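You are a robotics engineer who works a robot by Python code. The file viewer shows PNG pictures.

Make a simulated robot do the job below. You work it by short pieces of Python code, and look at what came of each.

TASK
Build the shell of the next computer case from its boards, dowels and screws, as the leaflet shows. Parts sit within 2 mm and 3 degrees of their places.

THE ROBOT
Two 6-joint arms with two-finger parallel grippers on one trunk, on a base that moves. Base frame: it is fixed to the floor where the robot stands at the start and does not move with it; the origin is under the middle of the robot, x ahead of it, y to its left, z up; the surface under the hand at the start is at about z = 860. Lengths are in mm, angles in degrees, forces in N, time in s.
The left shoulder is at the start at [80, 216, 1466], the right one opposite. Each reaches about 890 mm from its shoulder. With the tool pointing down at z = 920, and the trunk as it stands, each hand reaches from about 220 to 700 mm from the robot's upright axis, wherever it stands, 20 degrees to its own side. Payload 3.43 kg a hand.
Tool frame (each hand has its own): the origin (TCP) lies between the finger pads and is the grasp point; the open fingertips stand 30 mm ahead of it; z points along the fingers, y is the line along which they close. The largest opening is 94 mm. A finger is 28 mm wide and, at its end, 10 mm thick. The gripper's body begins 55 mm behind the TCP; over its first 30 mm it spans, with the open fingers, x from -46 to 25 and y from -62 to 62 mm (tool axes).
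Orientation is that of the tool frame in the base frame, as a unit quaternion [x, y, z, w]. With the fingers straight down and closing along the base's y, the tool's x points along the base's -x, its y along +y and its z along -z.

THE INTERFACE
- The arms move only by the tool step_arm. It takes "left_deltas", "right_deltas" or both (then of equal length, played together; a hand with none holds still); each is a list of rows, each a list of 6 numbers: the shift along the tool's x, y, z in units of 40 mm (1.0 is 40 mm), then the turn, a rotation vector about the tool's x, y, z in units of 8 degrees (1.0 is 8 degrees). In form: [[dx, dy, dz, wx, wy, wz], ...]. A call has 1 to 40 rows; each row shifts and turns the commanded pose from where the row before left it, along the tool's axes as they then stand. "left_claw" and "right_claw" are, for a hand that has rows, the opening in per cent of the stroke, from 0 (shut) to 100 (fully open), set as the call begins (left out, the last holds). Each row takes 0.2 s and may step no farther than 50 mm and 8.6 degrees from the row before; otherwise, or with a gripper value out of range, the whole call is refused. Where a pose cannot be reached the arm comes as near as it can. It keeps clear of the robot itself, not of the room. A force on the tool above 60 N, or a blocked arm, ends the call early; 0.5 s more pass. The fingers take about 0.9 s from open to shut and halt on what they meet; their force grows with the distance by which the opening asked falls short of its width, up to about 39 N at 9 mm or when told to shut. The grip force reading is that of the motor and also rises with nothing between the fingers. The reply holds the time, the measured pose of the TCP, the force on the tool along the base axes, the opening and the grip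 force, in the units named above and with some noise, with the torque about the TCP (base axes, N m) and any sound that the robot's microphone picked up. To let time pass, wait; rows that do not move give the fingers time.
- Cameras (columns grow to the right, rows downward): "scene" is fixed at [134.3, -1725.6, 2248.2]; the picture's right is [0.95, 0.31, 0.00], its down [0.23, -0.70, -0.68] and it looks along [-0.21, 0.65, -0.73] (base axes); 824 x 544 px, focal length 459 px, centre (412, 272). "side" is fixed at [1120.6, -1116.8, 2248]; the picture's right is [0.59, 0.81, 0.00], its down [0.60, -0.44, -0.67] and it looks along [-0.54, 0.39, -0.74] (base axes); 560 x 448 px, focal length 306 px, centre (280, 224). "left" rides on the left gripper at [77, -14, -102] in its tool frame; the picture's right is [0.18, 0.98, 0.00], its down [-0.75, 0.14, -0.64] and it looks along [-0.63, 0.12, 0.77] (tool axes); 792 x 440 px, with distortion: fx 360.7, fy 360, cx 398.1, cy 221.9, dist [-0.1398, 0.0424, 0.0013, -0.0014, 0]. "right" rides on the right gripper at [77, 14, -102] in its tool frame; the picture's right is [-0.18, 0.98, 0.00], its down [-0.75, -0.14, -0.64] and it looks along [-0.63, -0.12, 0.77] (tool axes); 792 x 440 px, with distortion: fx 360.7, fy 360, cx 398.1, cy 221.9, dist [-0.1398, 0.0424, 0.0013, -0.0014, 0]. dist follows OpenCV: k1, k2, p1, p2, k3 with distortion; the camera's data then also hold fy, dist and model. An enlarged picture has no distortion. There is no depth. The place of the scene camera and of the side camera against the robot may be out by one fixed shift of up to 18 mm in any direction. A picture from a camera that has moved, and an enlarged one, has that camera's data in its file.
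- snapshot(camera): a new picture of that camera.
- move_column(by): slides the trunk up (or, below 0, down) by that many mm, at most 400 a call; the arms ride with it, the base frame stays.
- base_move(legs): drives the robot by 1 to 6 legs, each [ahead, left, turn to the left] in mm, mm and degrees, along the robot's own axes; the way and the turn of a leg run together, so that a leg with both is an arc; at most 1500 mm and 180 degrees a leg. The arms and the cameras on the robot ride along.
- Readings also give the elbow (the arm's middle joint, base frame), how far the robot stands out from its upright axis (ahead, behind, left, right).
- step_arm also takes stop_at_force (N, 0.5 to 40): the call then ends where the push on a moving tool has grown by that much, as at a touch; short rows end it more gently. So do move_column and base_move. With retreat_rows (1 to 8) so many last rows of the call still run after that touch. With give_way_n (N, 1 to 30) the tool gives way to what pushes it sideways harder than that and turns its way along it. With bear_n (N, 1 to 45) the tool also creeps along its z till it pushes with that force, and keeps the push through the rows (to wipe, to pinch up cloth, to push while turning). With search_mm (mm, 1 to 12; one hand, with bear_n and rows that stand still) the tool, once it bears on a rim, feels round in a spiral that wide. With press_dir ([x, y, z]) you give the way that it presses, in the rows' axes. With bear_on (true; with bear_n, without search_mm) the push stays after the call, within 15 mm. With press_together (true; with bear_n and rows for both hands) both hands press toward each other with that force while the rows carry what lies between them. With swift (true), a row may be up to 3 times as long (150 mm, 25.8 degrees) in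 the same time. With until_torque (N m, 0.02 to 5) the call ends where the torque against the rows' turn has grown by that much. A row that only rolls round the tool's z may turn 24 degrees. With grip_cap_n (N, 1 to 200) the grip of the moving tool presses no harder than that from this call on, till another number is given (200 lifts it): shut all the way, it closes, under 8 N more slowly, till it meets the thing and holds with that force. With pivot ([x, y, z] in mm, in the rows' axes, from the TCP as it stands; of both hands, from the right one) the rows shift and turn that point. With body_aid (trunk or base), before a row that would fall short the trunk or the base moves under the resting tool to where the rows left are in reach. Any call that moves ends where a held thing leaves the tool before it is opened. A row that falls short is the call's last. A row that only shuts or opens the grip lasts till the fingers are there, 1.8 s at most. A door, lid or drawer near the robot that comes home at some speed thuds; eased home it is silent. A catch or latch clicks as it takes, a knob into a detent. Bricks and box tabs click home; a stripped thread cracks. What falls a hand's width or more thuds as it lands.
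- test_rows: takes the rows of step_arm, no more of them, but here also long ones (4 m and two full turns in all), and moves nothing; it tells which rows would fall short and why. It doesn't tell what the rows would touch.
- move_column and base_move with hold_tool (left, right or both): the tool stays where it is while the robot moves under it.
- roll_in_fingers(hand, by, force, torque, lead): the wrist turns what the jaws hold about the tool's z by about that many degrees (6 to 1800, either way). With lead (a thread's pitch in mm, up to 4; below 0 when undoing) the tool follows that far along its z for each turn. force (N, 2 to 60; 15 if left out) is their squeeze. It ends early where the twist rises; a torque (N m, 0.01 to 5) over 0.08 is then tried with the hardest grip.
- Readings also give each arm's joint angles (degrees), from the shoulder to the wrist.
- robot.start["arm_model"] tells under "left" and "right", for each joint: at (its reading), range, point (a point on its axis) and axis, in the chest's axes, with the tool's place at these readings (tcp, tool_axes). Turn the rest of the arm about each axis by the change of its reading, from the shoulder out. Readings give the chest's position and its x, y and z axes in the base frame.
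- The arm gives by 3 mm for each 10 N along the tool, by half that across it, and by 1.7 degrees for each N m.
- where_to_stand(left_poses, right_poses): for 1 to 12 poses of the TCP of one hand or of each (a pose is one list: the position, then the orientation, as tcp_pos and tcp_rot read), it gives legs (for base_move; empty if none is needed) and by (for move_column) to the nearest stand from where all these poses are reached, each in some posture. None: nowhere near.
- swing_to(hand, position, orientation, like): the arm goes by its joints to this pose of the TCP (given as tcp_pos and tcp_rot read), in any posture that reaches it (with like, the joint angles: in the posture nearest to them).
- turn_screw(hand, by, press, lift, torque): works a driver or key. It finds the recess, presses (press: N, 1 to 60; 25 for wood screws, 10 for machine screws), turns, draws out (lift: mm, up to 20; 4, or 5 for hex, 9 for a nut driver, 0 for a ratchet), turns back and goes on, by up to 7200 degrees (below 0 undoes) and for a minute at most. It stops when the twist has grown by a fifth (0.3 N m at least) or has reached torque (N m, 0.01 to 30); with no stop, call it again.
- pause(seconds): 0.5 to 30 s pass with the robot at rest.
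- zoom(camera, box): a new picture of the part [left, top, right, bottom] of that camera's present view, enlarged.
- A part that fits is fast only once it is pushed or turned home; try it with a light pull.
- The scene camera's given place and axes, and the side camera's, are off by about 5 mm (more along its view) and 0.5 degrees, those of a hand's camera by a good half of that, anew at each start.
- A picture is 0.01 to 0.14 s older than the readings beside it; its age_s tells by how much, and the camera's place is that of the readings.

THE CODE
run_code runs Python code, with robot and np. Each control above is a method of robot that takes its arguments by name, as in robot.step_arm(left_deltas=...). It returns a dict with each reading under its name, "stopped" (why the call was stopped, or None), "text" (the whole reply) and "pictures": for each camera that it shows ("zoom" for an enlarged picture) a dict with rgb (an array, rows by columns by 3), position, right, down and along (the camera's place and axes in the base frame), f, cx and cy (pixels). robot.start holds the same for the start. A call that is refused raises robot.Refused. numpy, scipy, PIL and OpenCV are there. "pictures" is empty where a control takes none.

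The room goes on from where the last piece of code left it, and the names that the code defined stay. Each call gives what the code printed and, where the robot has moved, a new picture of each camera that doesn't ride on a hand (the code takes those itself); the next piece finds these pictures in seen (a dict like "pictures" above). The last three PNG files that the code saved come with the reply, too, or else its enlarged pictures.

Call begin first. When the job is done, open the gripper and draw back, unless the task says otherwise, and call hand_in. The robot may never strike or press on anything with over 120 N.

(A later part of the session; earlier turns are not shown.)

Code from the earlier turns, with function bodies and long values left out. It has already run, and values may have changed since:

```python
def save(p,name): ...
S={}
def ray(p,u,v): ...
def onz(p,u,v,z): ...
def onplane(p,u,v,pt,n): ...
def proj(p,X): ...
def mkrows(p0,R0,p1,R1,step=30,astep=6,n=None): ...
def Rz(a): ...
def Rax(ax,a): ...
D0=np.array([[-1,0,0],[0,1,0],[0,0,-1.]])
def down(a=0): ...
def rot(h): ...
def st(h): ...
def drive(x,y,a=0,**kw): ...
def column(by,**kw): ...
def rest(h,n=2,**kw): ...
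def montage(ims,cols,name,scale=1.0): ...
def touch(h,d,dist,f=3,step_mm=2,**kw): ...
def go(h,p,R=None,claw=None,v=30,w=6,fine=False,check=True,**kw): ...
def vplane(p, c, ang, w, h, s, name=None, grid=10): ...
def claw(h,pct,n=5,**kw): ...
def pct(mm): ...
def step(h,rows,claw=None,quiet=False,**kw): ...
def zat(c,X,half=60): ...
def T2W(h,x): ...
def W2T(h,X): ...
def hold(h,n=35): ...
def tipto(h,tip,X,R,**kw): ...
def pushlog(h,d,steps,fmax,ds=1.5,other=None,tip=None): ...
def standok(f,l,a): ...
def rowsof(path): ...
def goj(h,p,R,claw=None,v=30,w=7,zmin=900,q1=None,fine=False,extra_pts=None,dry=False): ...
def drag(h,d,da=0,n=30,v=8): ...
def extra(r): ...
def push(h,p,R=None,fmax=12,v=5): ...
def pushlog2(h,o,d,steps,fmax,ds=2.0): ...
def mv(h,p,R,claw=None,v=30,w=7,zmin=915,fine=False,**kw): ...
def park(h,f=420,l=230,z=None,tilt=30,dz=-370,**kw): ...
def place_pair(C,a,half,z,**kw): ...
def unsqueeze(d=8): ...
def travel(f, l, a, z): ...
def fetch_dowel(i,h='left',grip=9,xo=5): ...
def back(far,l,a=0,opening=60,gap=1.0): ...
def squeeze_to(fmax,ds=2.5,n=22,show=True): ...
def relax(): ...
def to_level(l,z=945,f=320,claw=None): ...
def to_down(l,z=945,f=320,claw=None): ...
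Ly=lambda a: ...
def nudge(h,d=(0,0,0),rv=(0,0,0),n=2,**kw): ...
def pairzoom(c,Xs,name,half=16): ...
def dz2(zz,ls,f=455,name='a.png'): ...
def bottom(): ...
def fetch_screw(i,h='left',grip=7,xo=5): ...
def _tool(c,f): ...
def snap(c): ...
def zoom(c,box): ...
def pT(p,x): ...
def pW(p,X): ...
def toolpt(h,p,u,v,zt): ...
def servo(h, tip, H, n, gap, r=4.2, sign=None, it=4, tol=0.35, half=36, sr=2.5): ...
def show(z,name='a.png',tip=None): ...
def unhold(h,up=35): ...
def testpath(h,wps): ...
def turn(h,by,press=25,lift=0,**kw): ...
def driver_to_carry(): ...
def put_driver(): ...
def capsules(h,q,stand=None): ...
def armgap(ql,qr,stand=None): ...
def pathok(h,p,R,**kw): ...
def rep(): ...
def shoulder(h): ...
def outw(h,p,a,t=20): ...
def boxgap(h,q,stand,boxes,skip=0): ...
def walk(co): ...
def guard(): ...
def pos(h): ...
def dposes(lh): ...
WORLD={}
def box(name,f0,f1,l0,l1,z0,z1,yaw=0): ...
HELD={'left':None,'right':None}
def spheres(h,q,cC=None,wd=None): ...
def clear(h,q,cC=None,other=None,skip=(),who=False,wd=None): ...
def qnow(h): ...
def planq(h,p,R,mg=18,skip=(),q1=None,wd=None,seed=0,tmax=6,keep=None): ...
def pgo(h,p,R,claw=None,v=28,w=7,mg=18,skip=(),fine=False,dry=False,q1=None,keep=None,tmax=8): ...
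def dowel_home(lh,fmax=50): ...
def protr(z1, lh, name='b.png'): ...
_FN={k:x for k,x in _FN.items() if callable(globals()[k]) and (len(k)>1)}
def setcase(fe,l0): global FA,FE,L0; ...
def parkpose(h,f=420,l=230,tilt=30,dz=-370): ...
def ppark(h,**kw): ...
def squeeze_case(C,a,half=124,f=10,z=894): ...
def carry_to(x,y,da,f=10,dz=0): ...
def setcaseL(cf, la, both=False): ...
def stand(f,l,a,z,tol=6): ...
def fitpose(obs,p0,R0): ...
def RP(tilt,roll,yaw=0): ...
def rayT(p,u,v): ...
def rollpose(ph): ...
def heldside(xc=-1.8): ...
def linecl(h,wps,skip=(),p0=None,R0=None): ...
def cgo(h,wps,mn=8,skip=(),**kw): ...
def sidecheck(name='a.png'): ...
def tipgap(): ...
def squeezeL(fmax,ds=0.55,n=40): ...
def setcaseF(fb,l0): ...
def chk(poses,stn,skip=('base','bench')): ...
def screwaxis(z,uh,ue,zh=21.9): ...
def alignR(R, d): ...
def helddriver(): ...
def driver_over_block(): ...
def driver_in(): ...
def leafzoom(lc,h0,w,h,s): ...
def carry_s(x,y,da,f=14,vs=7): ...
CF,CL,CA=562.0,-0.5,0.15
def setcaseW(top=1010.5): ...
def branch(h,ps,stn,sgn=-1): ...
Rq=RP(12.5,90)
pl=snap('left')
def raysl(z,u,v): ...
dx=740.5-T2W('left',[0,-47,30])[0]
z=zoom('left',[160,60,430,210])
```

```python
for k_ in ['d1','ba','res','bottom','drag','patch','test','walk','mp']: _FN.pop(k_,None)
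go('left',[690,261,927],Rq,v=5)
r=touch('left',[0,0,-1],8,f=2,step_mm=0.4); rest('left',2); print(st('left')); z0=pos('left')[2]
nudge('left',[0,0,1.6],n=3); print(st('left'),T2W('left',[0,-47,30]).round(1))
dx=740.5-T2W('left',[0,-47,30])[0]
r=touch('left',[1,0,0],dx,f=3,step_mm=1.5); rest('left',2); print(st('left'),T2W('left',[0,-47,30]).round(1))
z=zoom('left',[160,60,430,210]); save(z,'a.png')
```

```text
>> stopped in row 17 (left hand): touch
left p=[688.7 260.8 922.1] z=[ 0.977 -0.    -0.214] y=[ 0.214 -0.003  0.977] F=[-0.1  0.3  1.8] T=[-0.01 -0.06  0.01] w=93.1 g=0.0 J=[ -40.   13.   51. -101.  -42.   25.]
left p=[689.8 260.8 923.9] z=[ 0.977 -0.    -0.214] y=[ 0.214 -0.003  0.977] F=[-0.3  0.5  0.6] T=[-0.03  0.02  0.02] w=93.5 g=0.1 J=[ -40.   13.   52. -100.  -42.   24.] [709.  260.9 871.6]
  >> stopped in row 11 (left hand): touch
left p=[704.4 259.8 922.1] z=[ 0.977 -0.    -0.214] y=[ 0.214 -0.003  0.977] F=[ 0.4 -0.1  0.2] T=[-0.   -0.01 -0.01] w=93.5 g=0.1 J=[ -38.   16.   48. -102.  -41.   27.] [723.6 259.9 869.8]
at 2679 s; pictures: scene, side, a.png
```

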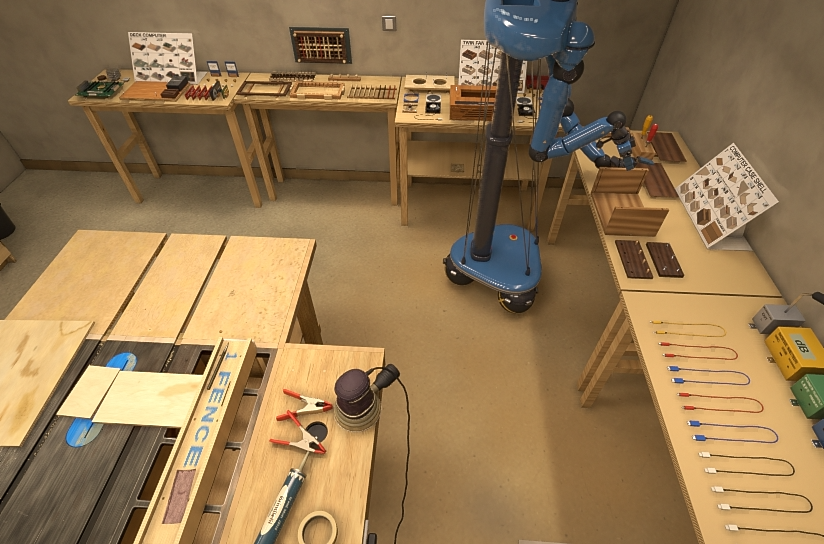

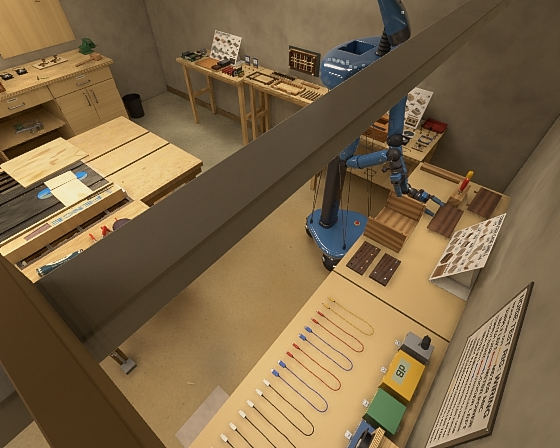

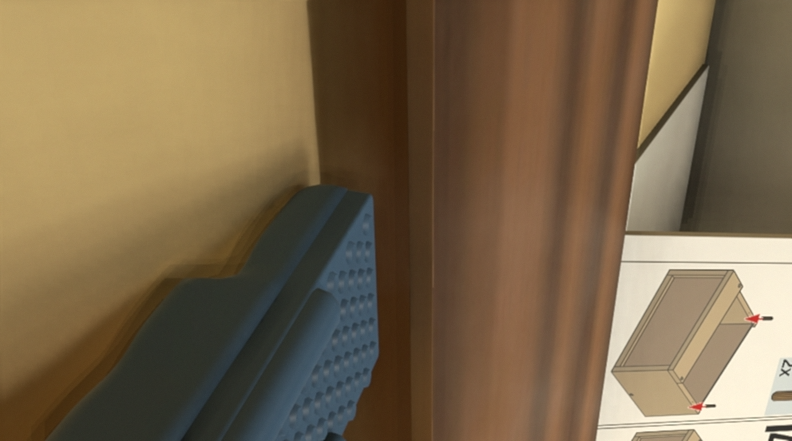

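```python
nudge('left',[0,0,1.4],n=2)
r=touch('left',[1,0,0],741-T2W('left',[0,-47,30])[0],f=6,step_mm=1.5); rest('left',2); print(st('left'),T2W('left',[0,-47,30]).round(1))
z=zoom('left',[160,60,430,210]); save(z,'a.png')
```

```text
left p=[722.9 262.5 924.3] z=[ 0.977 -0.001 -0.213] y=[ 0.213 -0.002  0.977] F=[-0.1  0.7 -0.9] T=[0.   0.01 0.02] w=93.5 g=0.0 J=[ -37.   19.   43. -105.  -40.   29.] [742.1 262.5 872. ]
at 2683 s; pictures: scene, side, a.png
```

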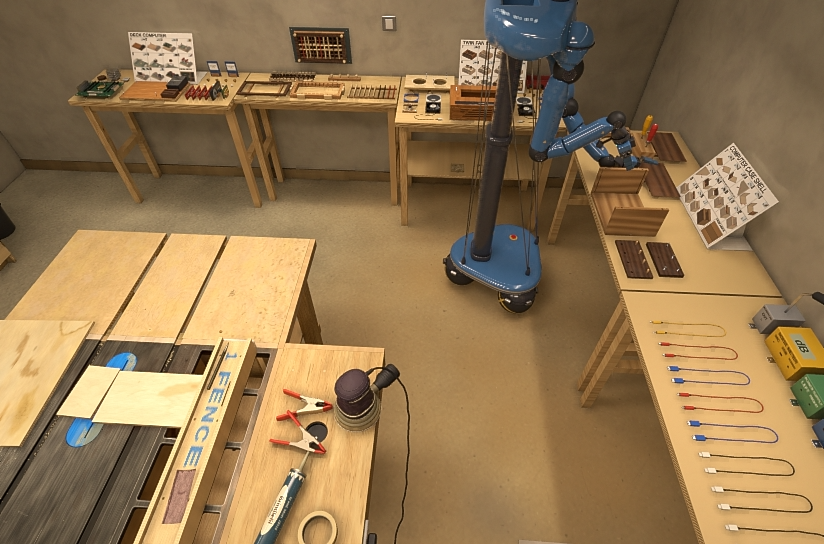

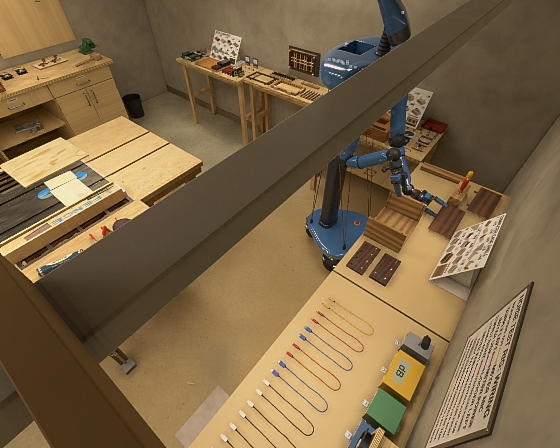

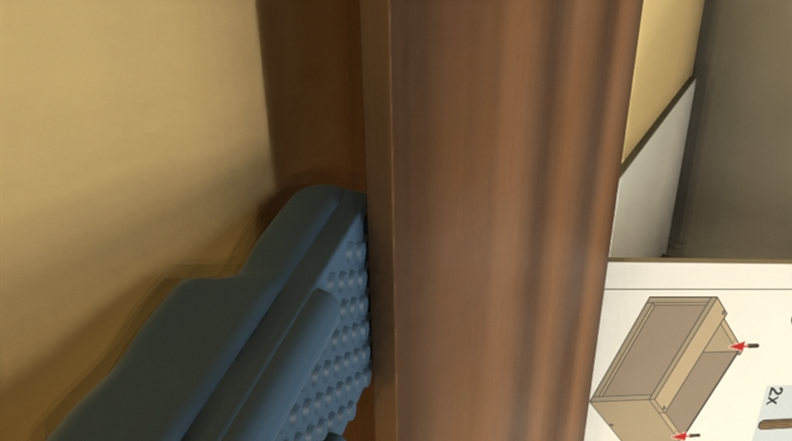

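```python
for nm,(uu,vv,zz) in dict(low=(366,180,876),low2=(372,400,876),top=(392,180,879.8),far=(620,180,879.8),far2=(593,400,879.8)).items():
    X=onz(z,uu,vv,zz); print(nm,X.round(1),pW(z,X).round(1))
print('tip',pT(z,[14,-47,30]).round(1),proj(z,pT(z,[14,-47,30])),proj(z,pT(z,[14,-47,10])),proj(z,pT(z,[-14,-47,30])))
```

```text
low [730.7 282.5 876. ] [ 20.3 -44.6  17.6]
low2 [729.5 248.  876. ] [-14.2 -44.8  16.6]
top [730.3 283.7 879.8] [ 21.5 -41.   16.4]
far [860.3 233.3 879.8] [-28.3 -13.1 143.6]
far2 [862.9 159.  879.8] [-102.7  -12.4  146.3]
tip [742.3 276.2 871. ] [[373.467 183.87 ]] [[333.032 248.89 ]] [[379.594 348.36 ]]
at 2683 s; pictures: none, as the robot has not moved
```

```python
nudge('left',[0,0,-1.3],n=2); nudge('left',[2,0,0],n=1); nudge('left',[2,0,0],n=2); print(st('left'))
za=zoom('left',[160,60,430,210])
for w_ in (86,78,68,58,48): claw('left',pct(w_),2)
rest('left',2); zb=zoom('left',[220,60,490,210]); montage([za,zb],2,'a.png'); print(st('left'))
```

```text
left p=[726.1 261.2 923.3] z=[ 0.977 -0.001 -0.213] y=[ 0.213 -0.002  0.977] F=[ 0.3 -0.7 -0.2] T=[ 0.04 -0.01 -0.01] w=93.5 g=0.0 J=[ -36.   20.   42. -106.  -40.   31.]
left p=[725.2 261.5 924.7] z=[ 0.976 -0.    -0.217] y=[ 0.217 -0.001  0.976] F=[ 0.  -0.6 -0.7] T=[0.01 0.02 0.01] w=47.7 g=0.8 J=[ -36.   20.   42. -106.  -40.   30.]
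at 2690 s; pictures: scene, side, a.png
```

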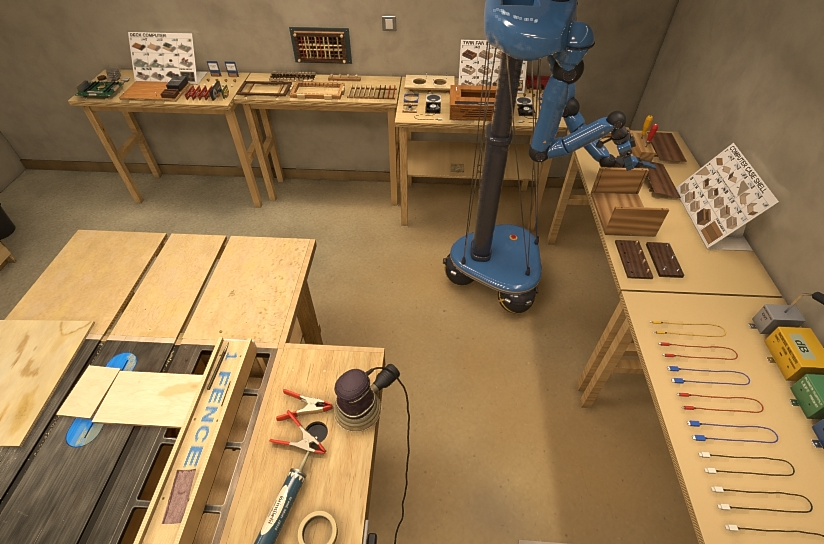

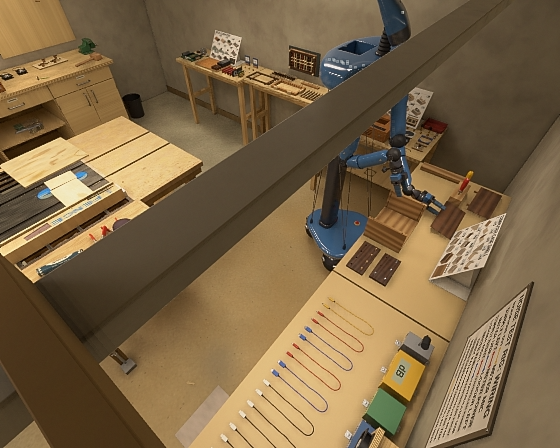

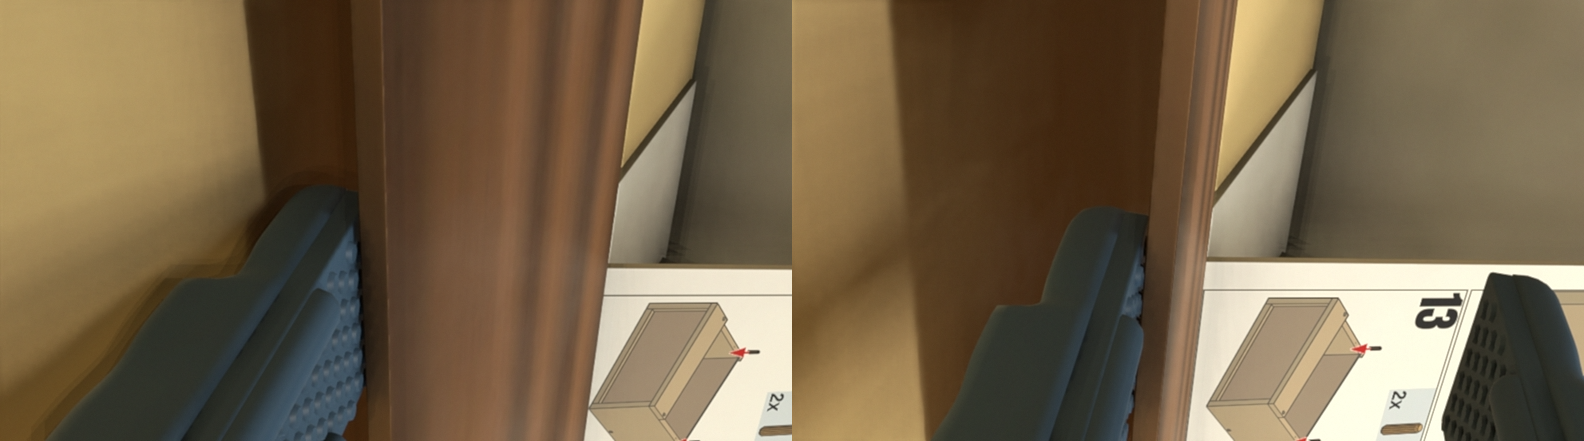

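```python
claw('left',pct(38),2); claw('left',pct(30),2)
go('left',pos('left')+[1.5,0,0],RP(17,90),v=2,w=1.5)
for w_ in (22,15,9): claw('left',pct(w_),2)
rest('left',1); za=zoom('left',[260,60,530,210]); print(st('left'))
claw('left',0,5); print(st('left')); zb=zoom('left',[260,60,530,210]); montage([za,zb],2,'a.png')
save(zoom('scene',[620,135,710,195]),'b.png')
```

```text
left p=[728.2 259.9 923.4] z=[ 0.958 -0.001 -0.287] y=[ 0.287 -0.001  0.958] F=[ 0.2 -0.3 -0.4] T=[0.04 0.03 0.01] w=9.3 g=0.6 J=[-36.  18.  47. -95. -37.  19.]
left p=[728.5 260.7 922.5] z=[ 0.956 -0.002 -0.292] y=[ 0.292 -0.001  0.956] F=[ 0.3 -1.3  0.6] T=[-0.    0.1   0.01] w=3.2 g=39.3 J=[-36.  18.  47. -95. -37.  19.]
at 2698 s; pictures: scene, side, a.png, b.png
```

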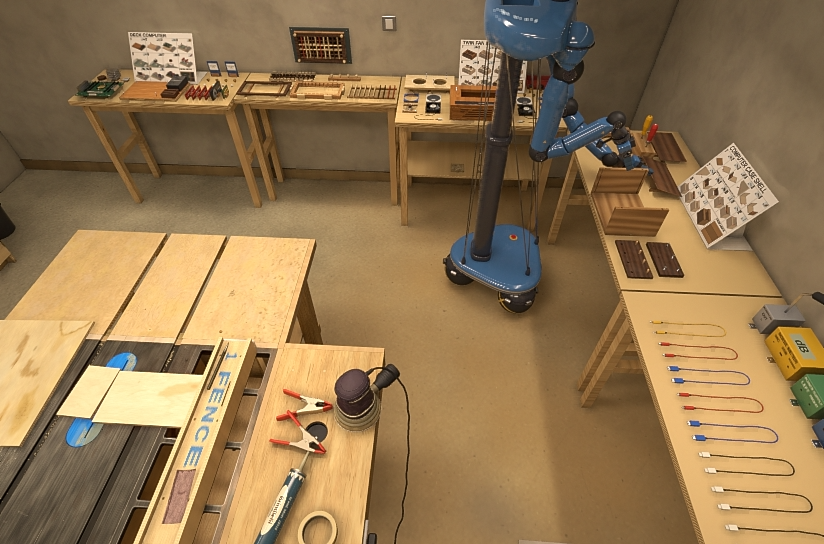

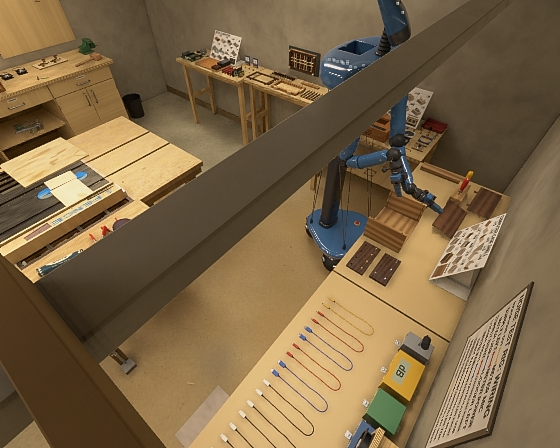

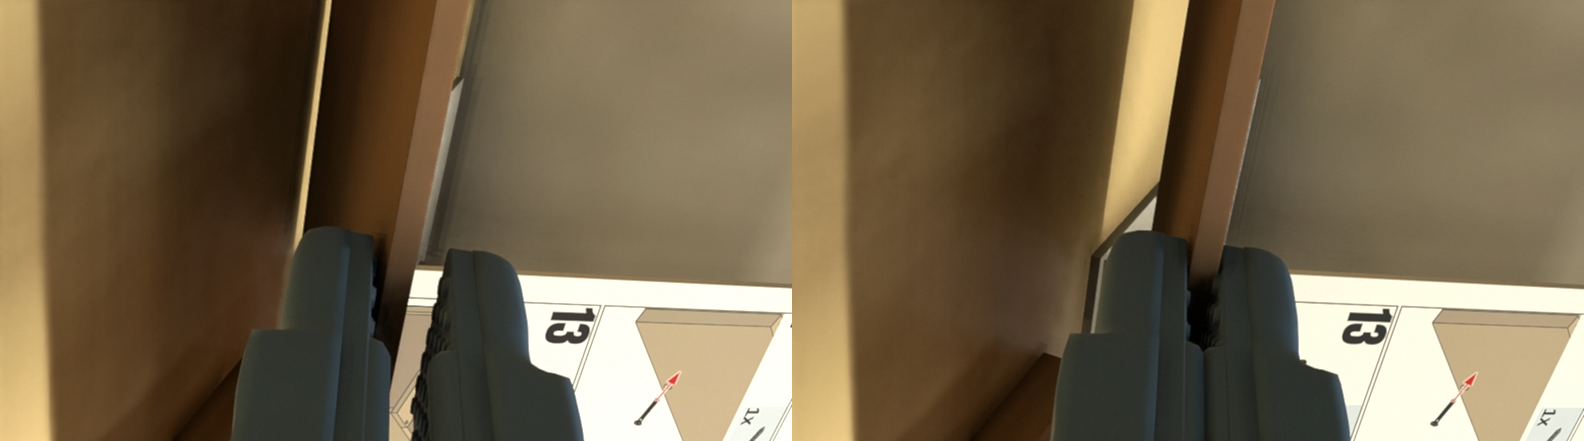

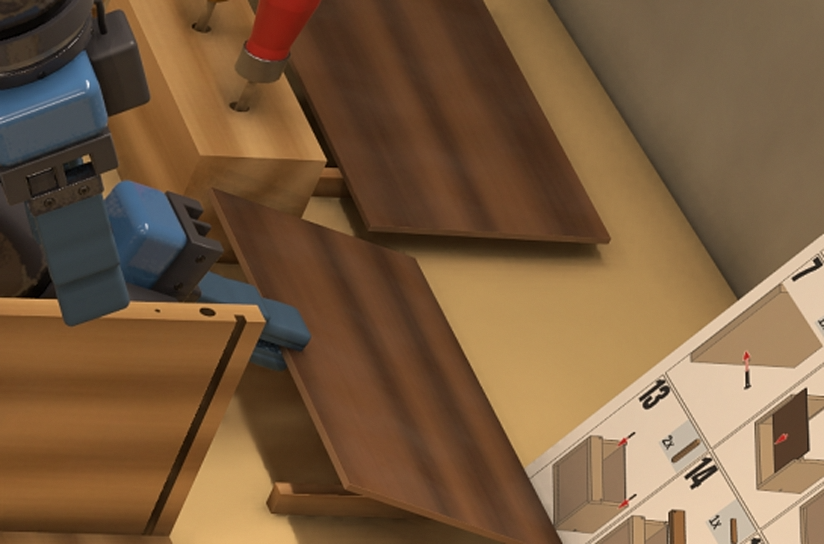

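```python
def heldpanel(xc=0,z0=15,ang=0):
    return [tuple(Rax([0,1,0],ang)@np.array([xc+x,0,z]))+(6,) for x in np.linspace(-134,134,15) for z in np.linspace(z0+4,z0+130,6)]
del WORLD['panel1']; box('battens1',748,860,170,350,860,876.5); HELD['left']=heldpanel()
go('left',pos('left')+[-6,0,22],v=5); go('left',[700,266,990],RP(17,90),v=12); print(st('left'))
cgo('left',[([670,275,1090],RP(22,90)),([690,280,1180],RP(55,90))],mn=8,v=16,w=4); print(st('left'))
```

```text
left p=[698.2 268.3 990.5] z=[ 0.957 -0.001 -0.292] y=[0.292 0.    0.957] F=[-0.5  0.8 -0.8] T=[-0.04  0.11  0.01] w=3.2 g=39.1 J=[-38.   8.  75. -72. -41.  -9.]
  clearance [(23, 'block', 45), (31, 'red', 14)]
left p=[ 688.4  277.5 1178.9] z=[ 0.577 -0.    -0.817] y=[ 0.817 -0.004  0.577] F=[ 0.1 -0.4 -1. ] T=[0.01 0.05 0.01] w=3.2 g=38.9 J=[ -31.   23.  108.  -19. -100.  -65.]
at 2705 s; pictures: scene, side
```

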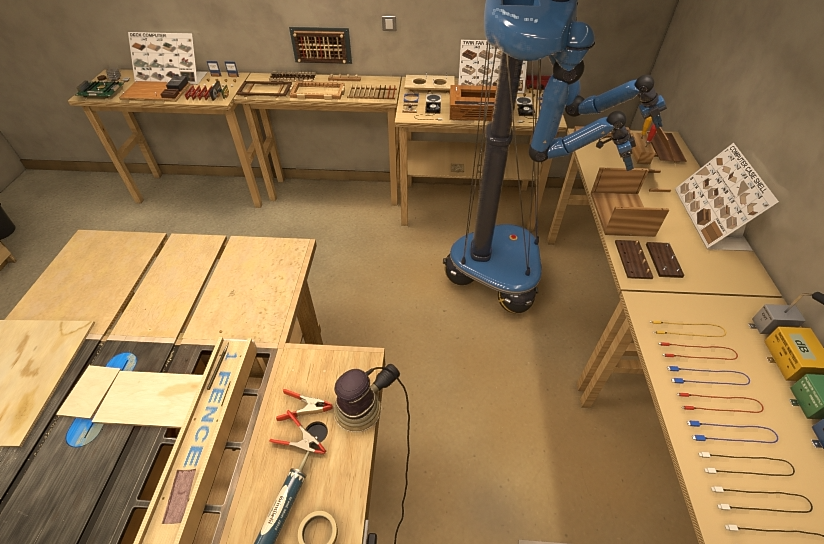

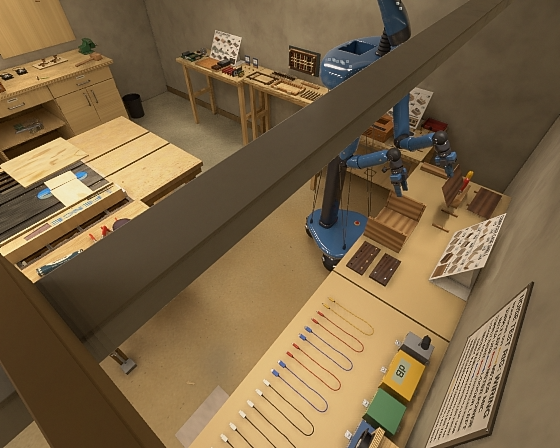

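```python
column(1503-S['chest position'][2])
drive(-60,310,-3); drive(-180,-60,5); print(st('left'))
FG=CF-97.5
Rv=down(-90+CA)
cgo('left',[([FG-5,0,1196],RP(70,90)),([FG,0,1184],Rv)],mn=8,v=10,w=3); print(st('left'))
pgo('right',[330,-230,1085],Rz(50)@Ly(-50)@D0,claw=100); rest('right',1)
pr=snap('right'); save(pr,'a.png')
```

```text
col None  1503.8
drive None  [-64.2 310.4  -2.7]
drive None  [-183.8  -56.4    4.7]
left p=[ 393.8  -15.6 1198.7] z=[ 0.57   0.073 -0.818] y=[0.812 0.105 0.575] F=[ 0.2  0.4 -1. ] T=[ 0.01  0.07 -0.02] w=3.2 g=39.4 J=[ -31.   24.  108.  -19. -100.  -65.]
  clearance [(43, 'sideB', 10), (22, 'sideA', 2)]
left p=[ 462.4    0.3 1182.1] z=[-0.004 -0.001 -1.   ] y=[ 1.     0.002 -0.004] F=[-0.2 -0.7 -1.1] T=[ 0.01 -0.02 -0.01] w=3.2 g=38.9 J=[ -20.   50.   64.    0. -114.  -74.]
at 2719 s; pictures: scene, side, a.png
```

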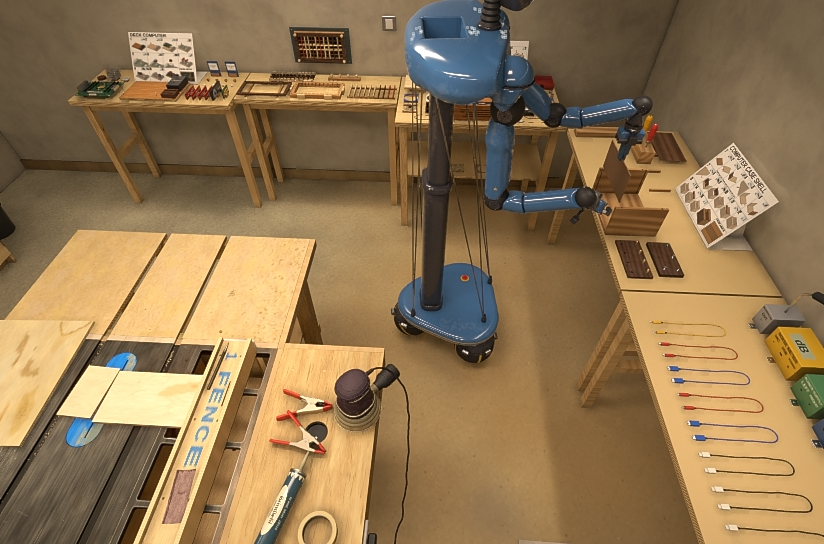

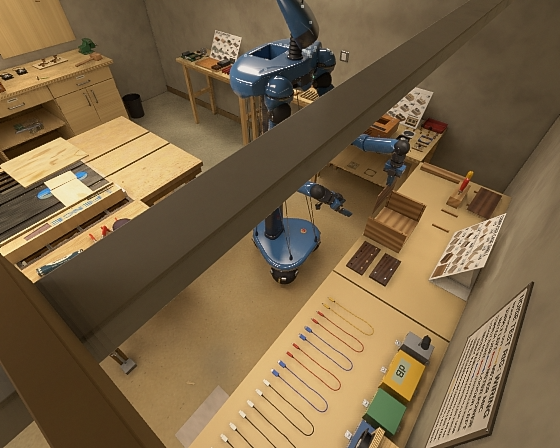

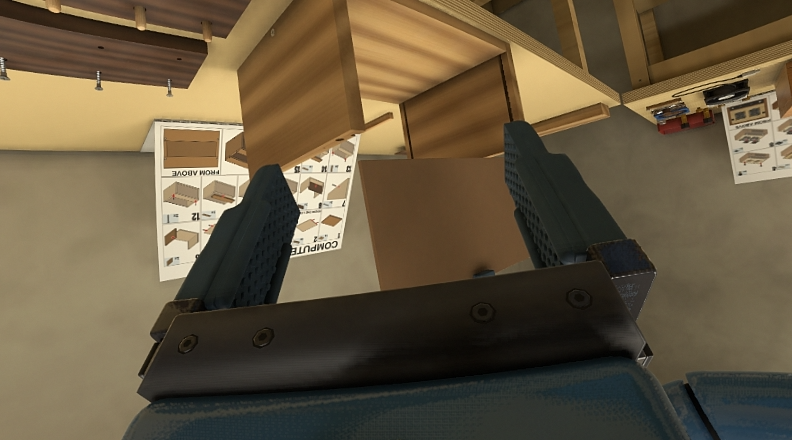

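```python
def campose(h,cam,target,off=-15,roll_up=None):
    # tool pose that puts the camera at cam, with target 'off' degrees from the picture's middle (negative: on the side away from the fingers' roots)
    d=np.array(target,float)-np.array(cam,float); az=np.degrees(np.arctan2(d[1],d[0])); el=np.degrees(np.arctan2(np.hypot(d[0],d[1]),-d[2]))
    R=Rz(az)@Ly(-(el-39.3-off))@D0; return np.array(cam,float)-R@np.array([79,15 if h=='right' else -15,-104]),R
pgo('right',*campose('right',[190,0,1095],[FG,0,1020],-17),claw=100); rest('right',1)
z=zoom('right',[170,20,620,270]); vplane(z,[FG-2,0,1020],0,320,70,4.5,name='a.png',grid=10); save(z,'b.png')
```

```text
at 2722 s; pictures: scene, side, a.png, b.png
```

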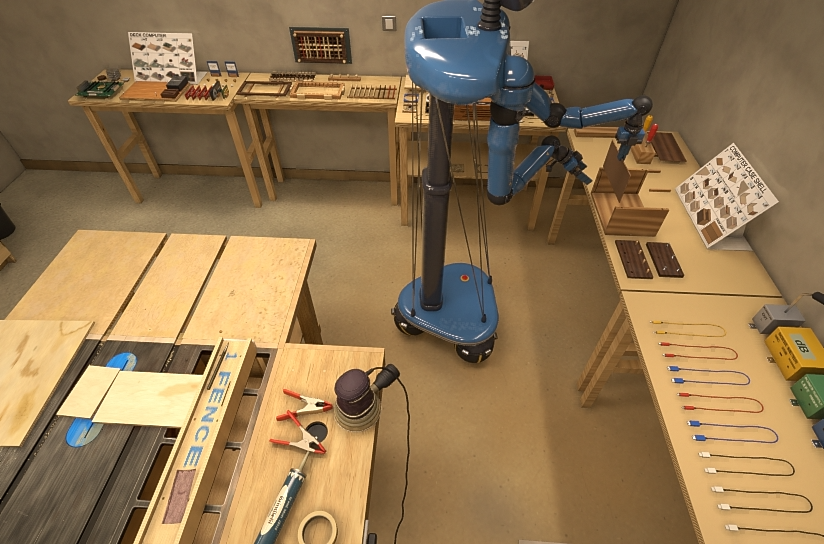

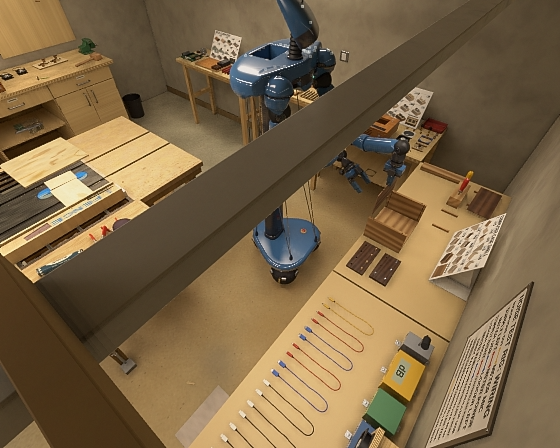

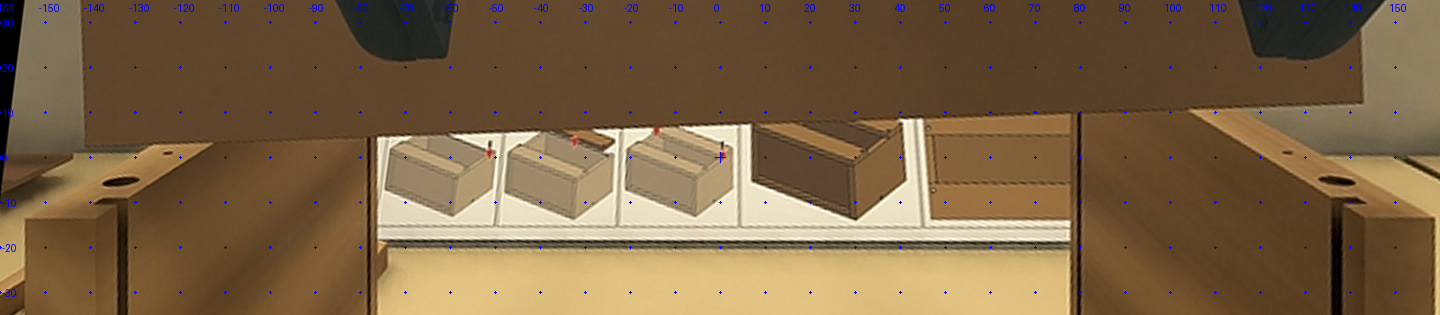

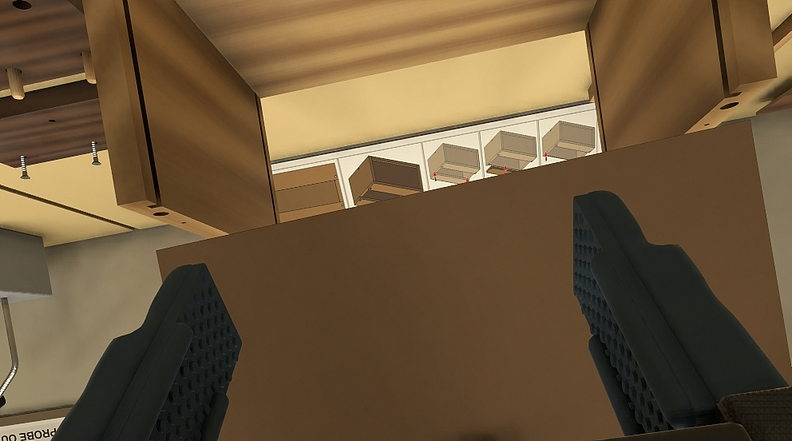

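```python
def rotabout(h,X,Rw,d=(0,0,0),n=None):
    # small correction: turn by Rw (bench axes) about the point X, then shift by d; done as a step from the commanded pose
    p,R=pos(h),rot(h); X=np.array(X,float); p1=X+Rw@(p-X)+np.array(d,float)
    rows=mkrows(p,R,p1,Rw@R,step=3,astep=1,n=n); return step(h,rows+[[0]*6]*3)
rotabout('left',[FG,-0.9,1028],Rax([1,0,0],2.0),[1.5,-1.6,-6])
z=zoom('right',[170,20,620,270]); vplane(z,[FG-2,0,1020],0,320,70,4.5,name='a.png',grid=10); print(st('left'))
pgo('right',*campose('right',[FG-14,-330,1085],[FG,-140,1010],-14),claw=100); rest('right',1)
pr=snap('right'); save(pr,'b.png')
```

```text
left p=[ 465.1   -7.9 1175.3] z=[-0.01   0.033 -0.999] y=[ 1.     0.002 -0.01 ] F=[-0.3  0.6 -1. ] T=[-0.02  0.01 -0.03] w=3.2 g=38.8 J=[ -22.   50.   61.   -2. -112.  -74.]
  right via2 21 rows, tcp box [ 319. -203.  953.] [ 475.  -14. 1095.]
at 2729 s; pictures: scene, side, a.png, b.png
```

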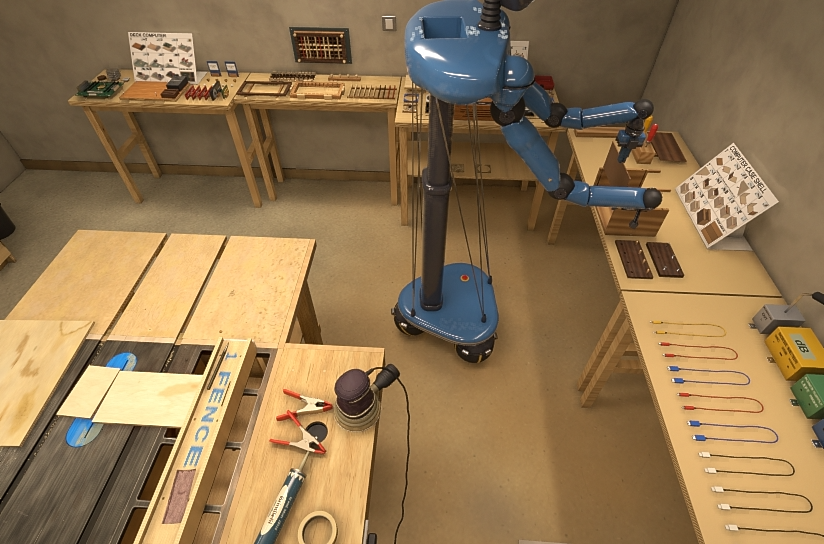

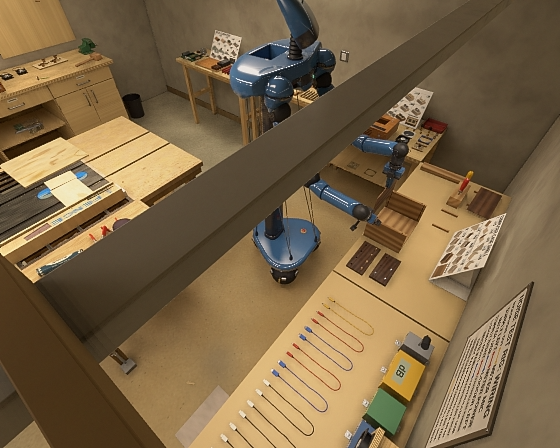

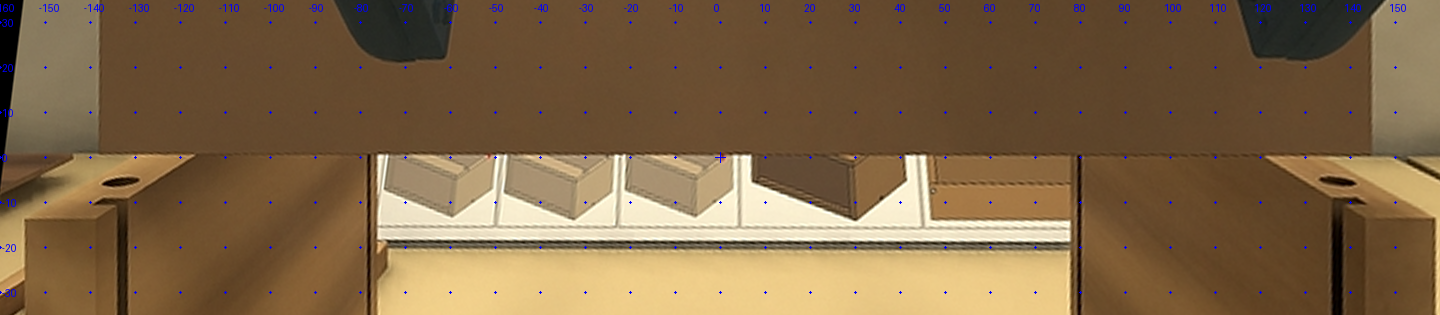

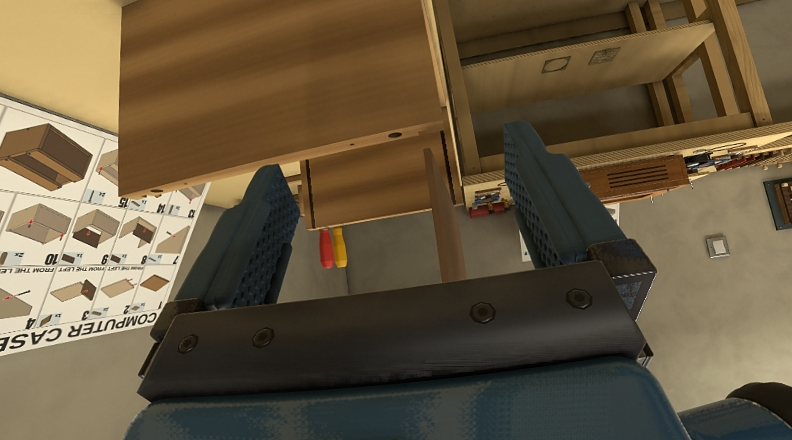

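```python
def endviews(fg,name='a.png',lnear=None,lfar=None):
    ln=CL-140 if lnear is None else lnear; lf=CL+137 if lfar is None else lfar
    zn=zat('right',[fg,ln,1020],40); zf=zat('right',[fg,lf,1014],22)
    A=vplane(zn,[fg,ln,1022],90,30,44,20,grid=2); B=vplane(zf,[fg,lf,1022],90,30,44,20,grid=2); montage([A,B],2,name); return zn,zf
zn,zf=endviews(FG); z=zat('right',[FG,-140,1070],110); vplane(z,[FG,-141,1060],90,60,140,5,name='b.png')
```

```text
at 2729 s; pictures: a.png, b.png
```

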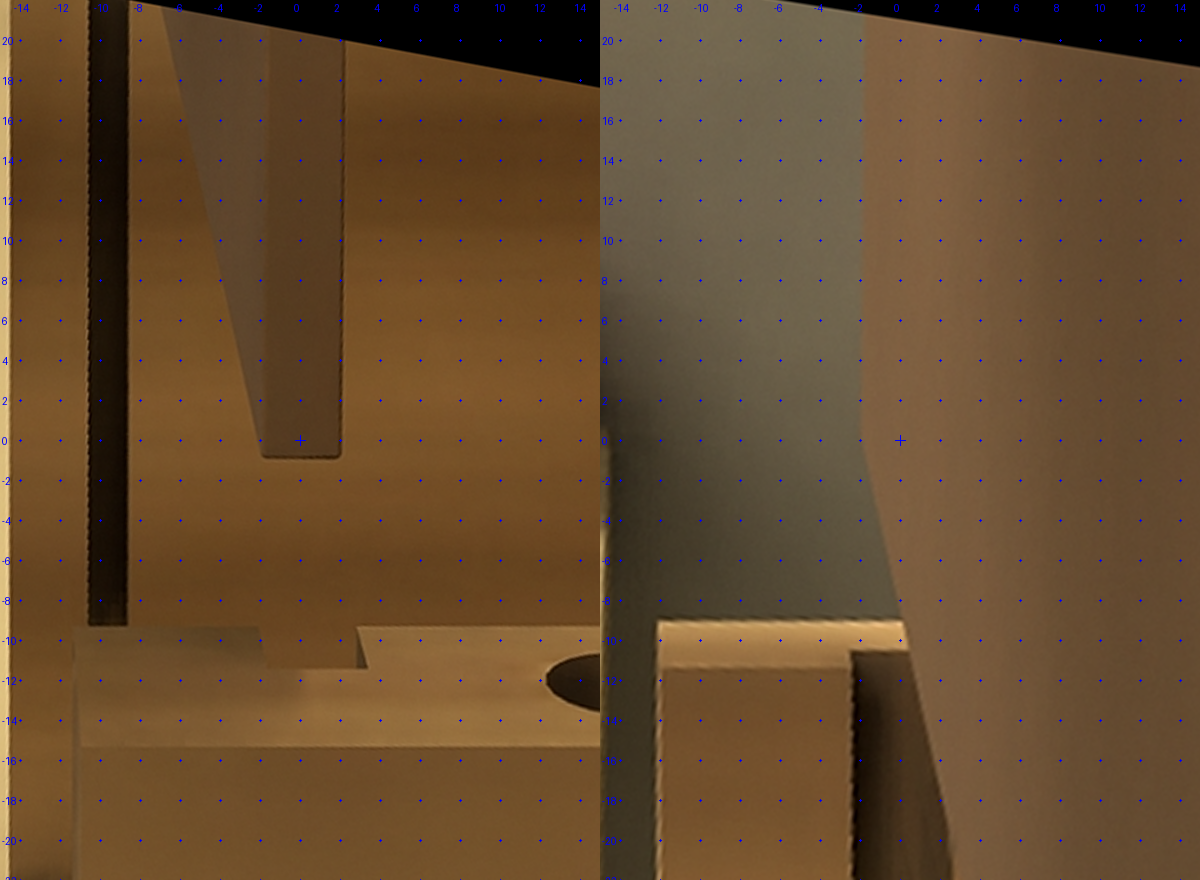

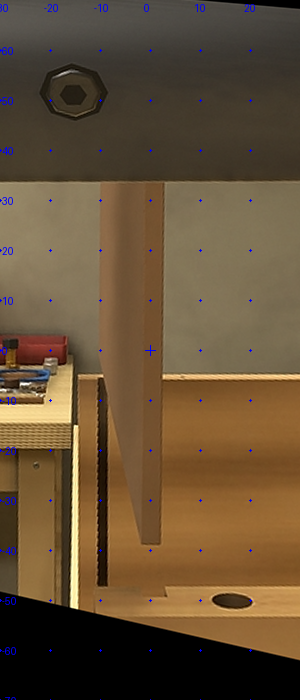

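```python
rotabout('left',[FG,-2,1021],Rz(0.14)@Ly(-0.6),[0.4,0.9,-7.5],n=4); print(st('left'))
zn,zf=endviews(FG)
```

```text
left p=[ 463.7   -5.9 1167.6] z=[ 0.     0.033 -0.999] y=[1.    0.002 0.   ] F=[-0.3 -0.4 -0.7] T=[ 0.02  0.   -0.01] w=3.2 g=39.5 J=[ -22.   49.   61.   -2. -111.  -74.]
at 2730 s; pictures: scene, side, a.png
```

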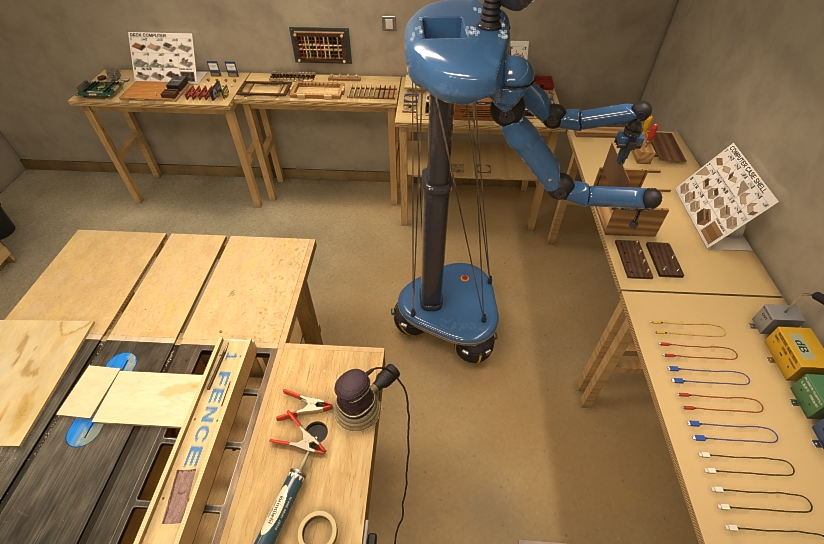

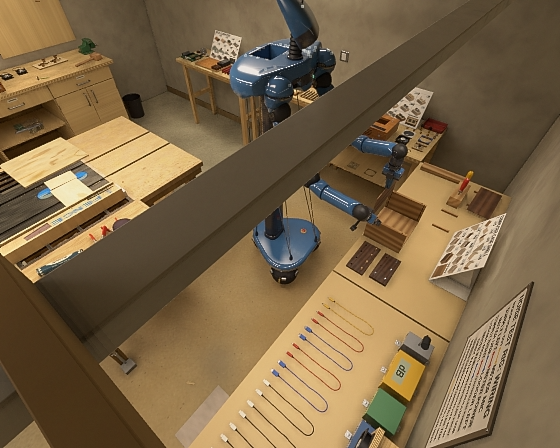

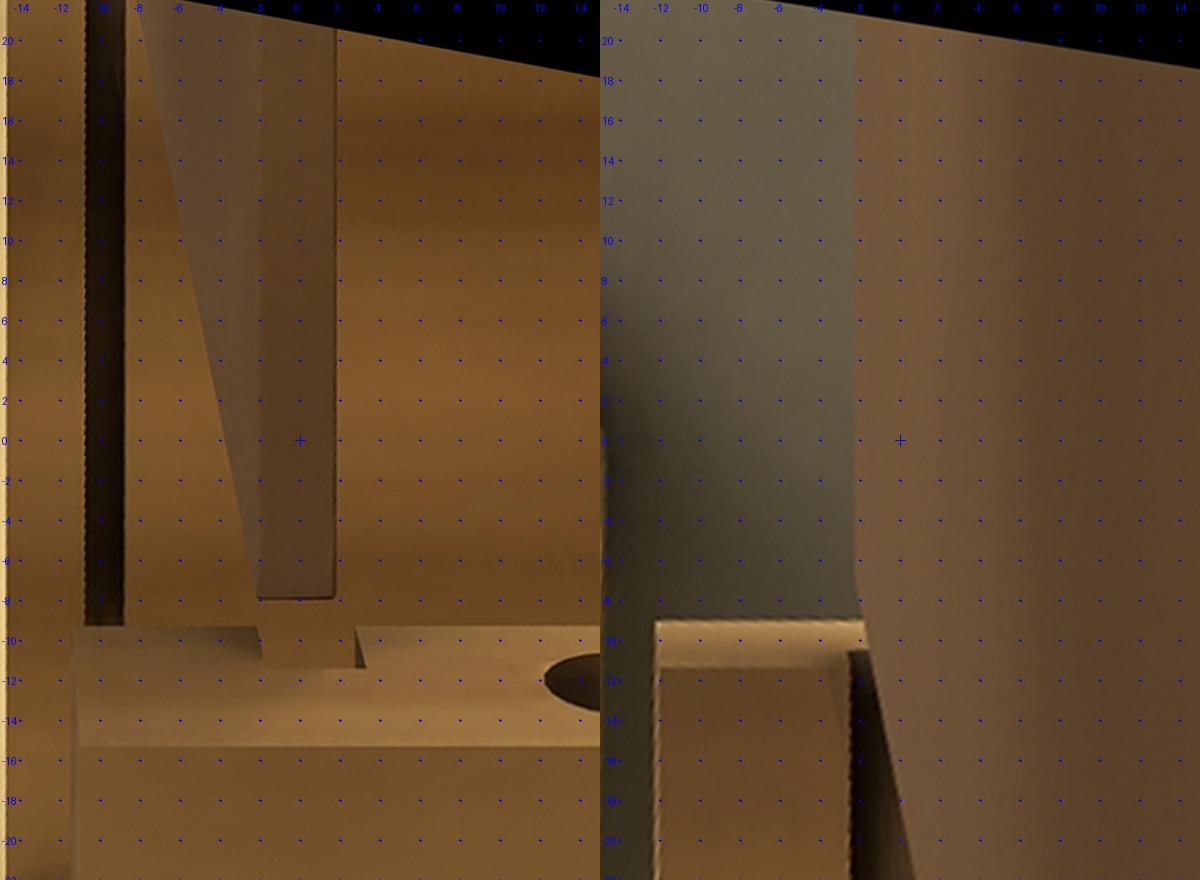

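```python
rotabout('left',[FG,-2,1013],Rz(0.16),[0.65,0,-1.2],n=2); print(st('left'))
zn,zf=endviews(FG)
```

```text
left p=[ 463.6   -5.6 1166.7] z=[ 0.004  0.034 -0.999] y=[1.    0.009 0.005] F=[ 0.3 -0.2 -1.7] T=[-0.01 -0.02  0.01] w=3.2 g=38.9 J=[ -22.   49.   62.   -2. -111.  -74.]
at 2731 s; pictures: scene, side, a.png
```

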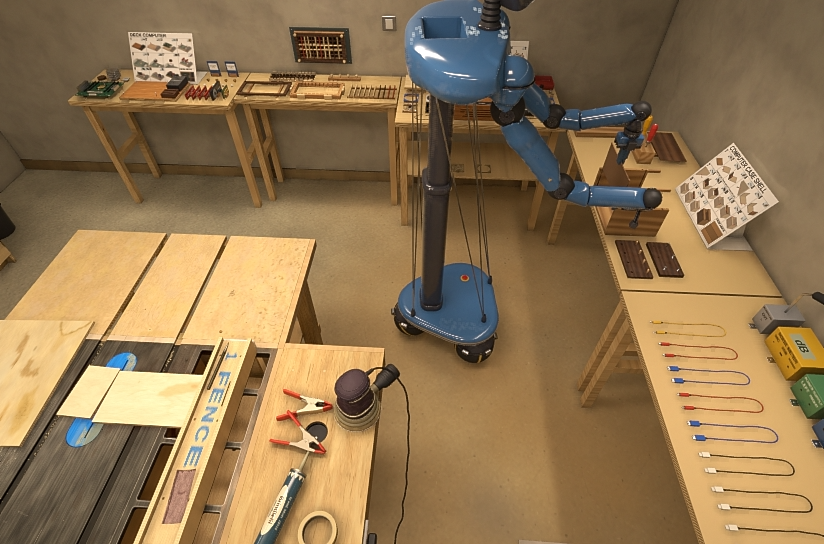

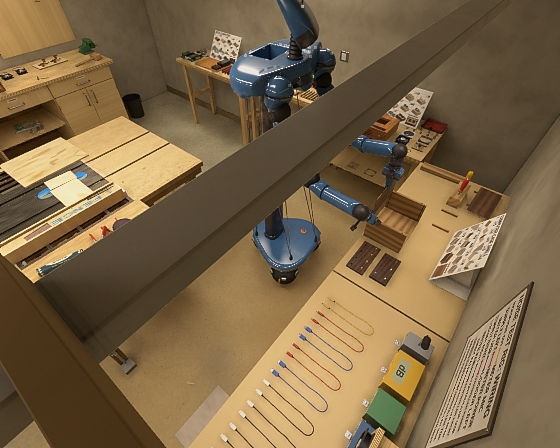

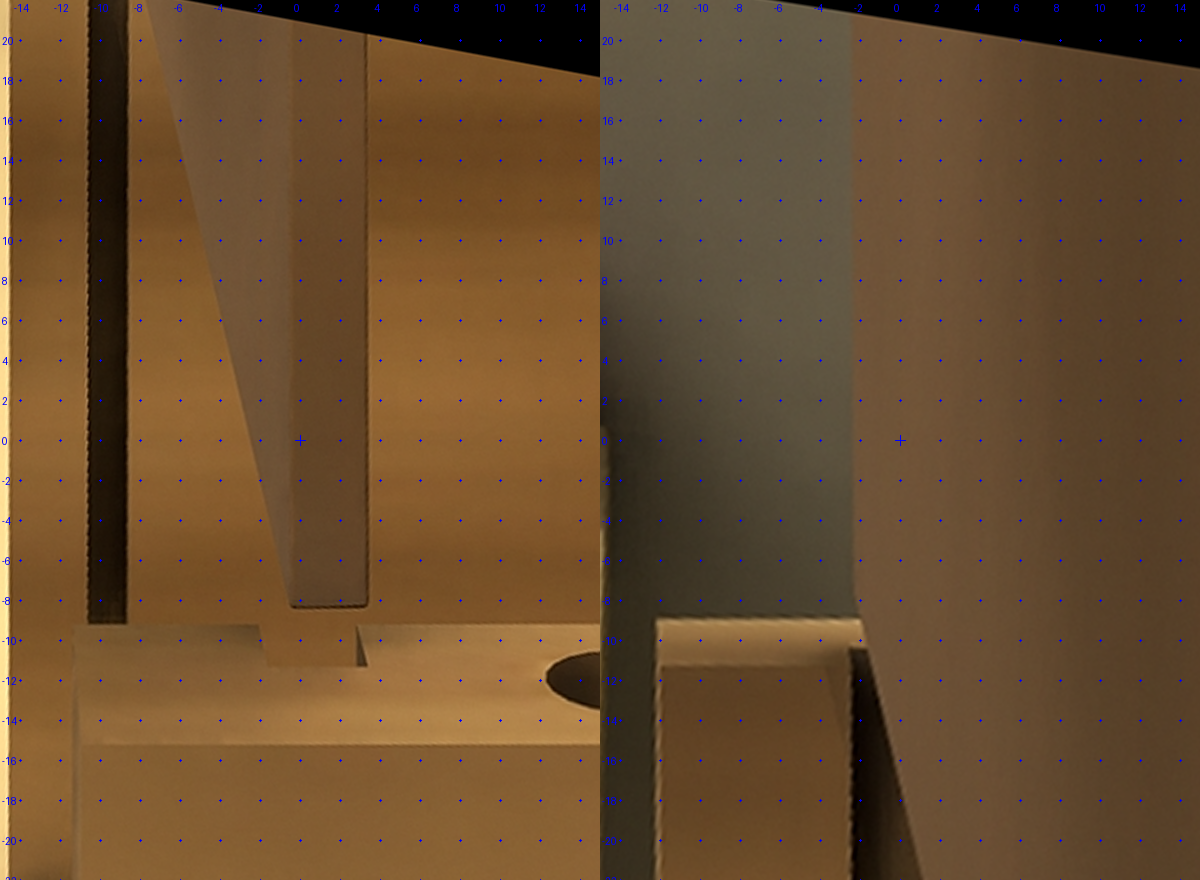

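```python
p_,R=pos('left'),rot('left'); Rw=Rz(-0.15)
r=step('left',mkrows(p_,R,p_+[0,0,-7],Rw@R,n=12),stop_at_force=2.0); rest('left',3); print(st('left'))
zn,zf=endviews(FG)
```

```text
>> stopped in row 7 (left hand): touch
left p=[ 463.9   -5.6 1165.9] z=[ 0.004  0.034 -0.999] y=[1.    0.009 0.005] F=[-0.  -0.1 -2.1] T=[-0.03 -0.06  0.02] w=3.2 g=39.4 J=[ -22.   49.   62.   -2. -111.  -74.]
at 2734 s; pictures: scene, side, a.png
```

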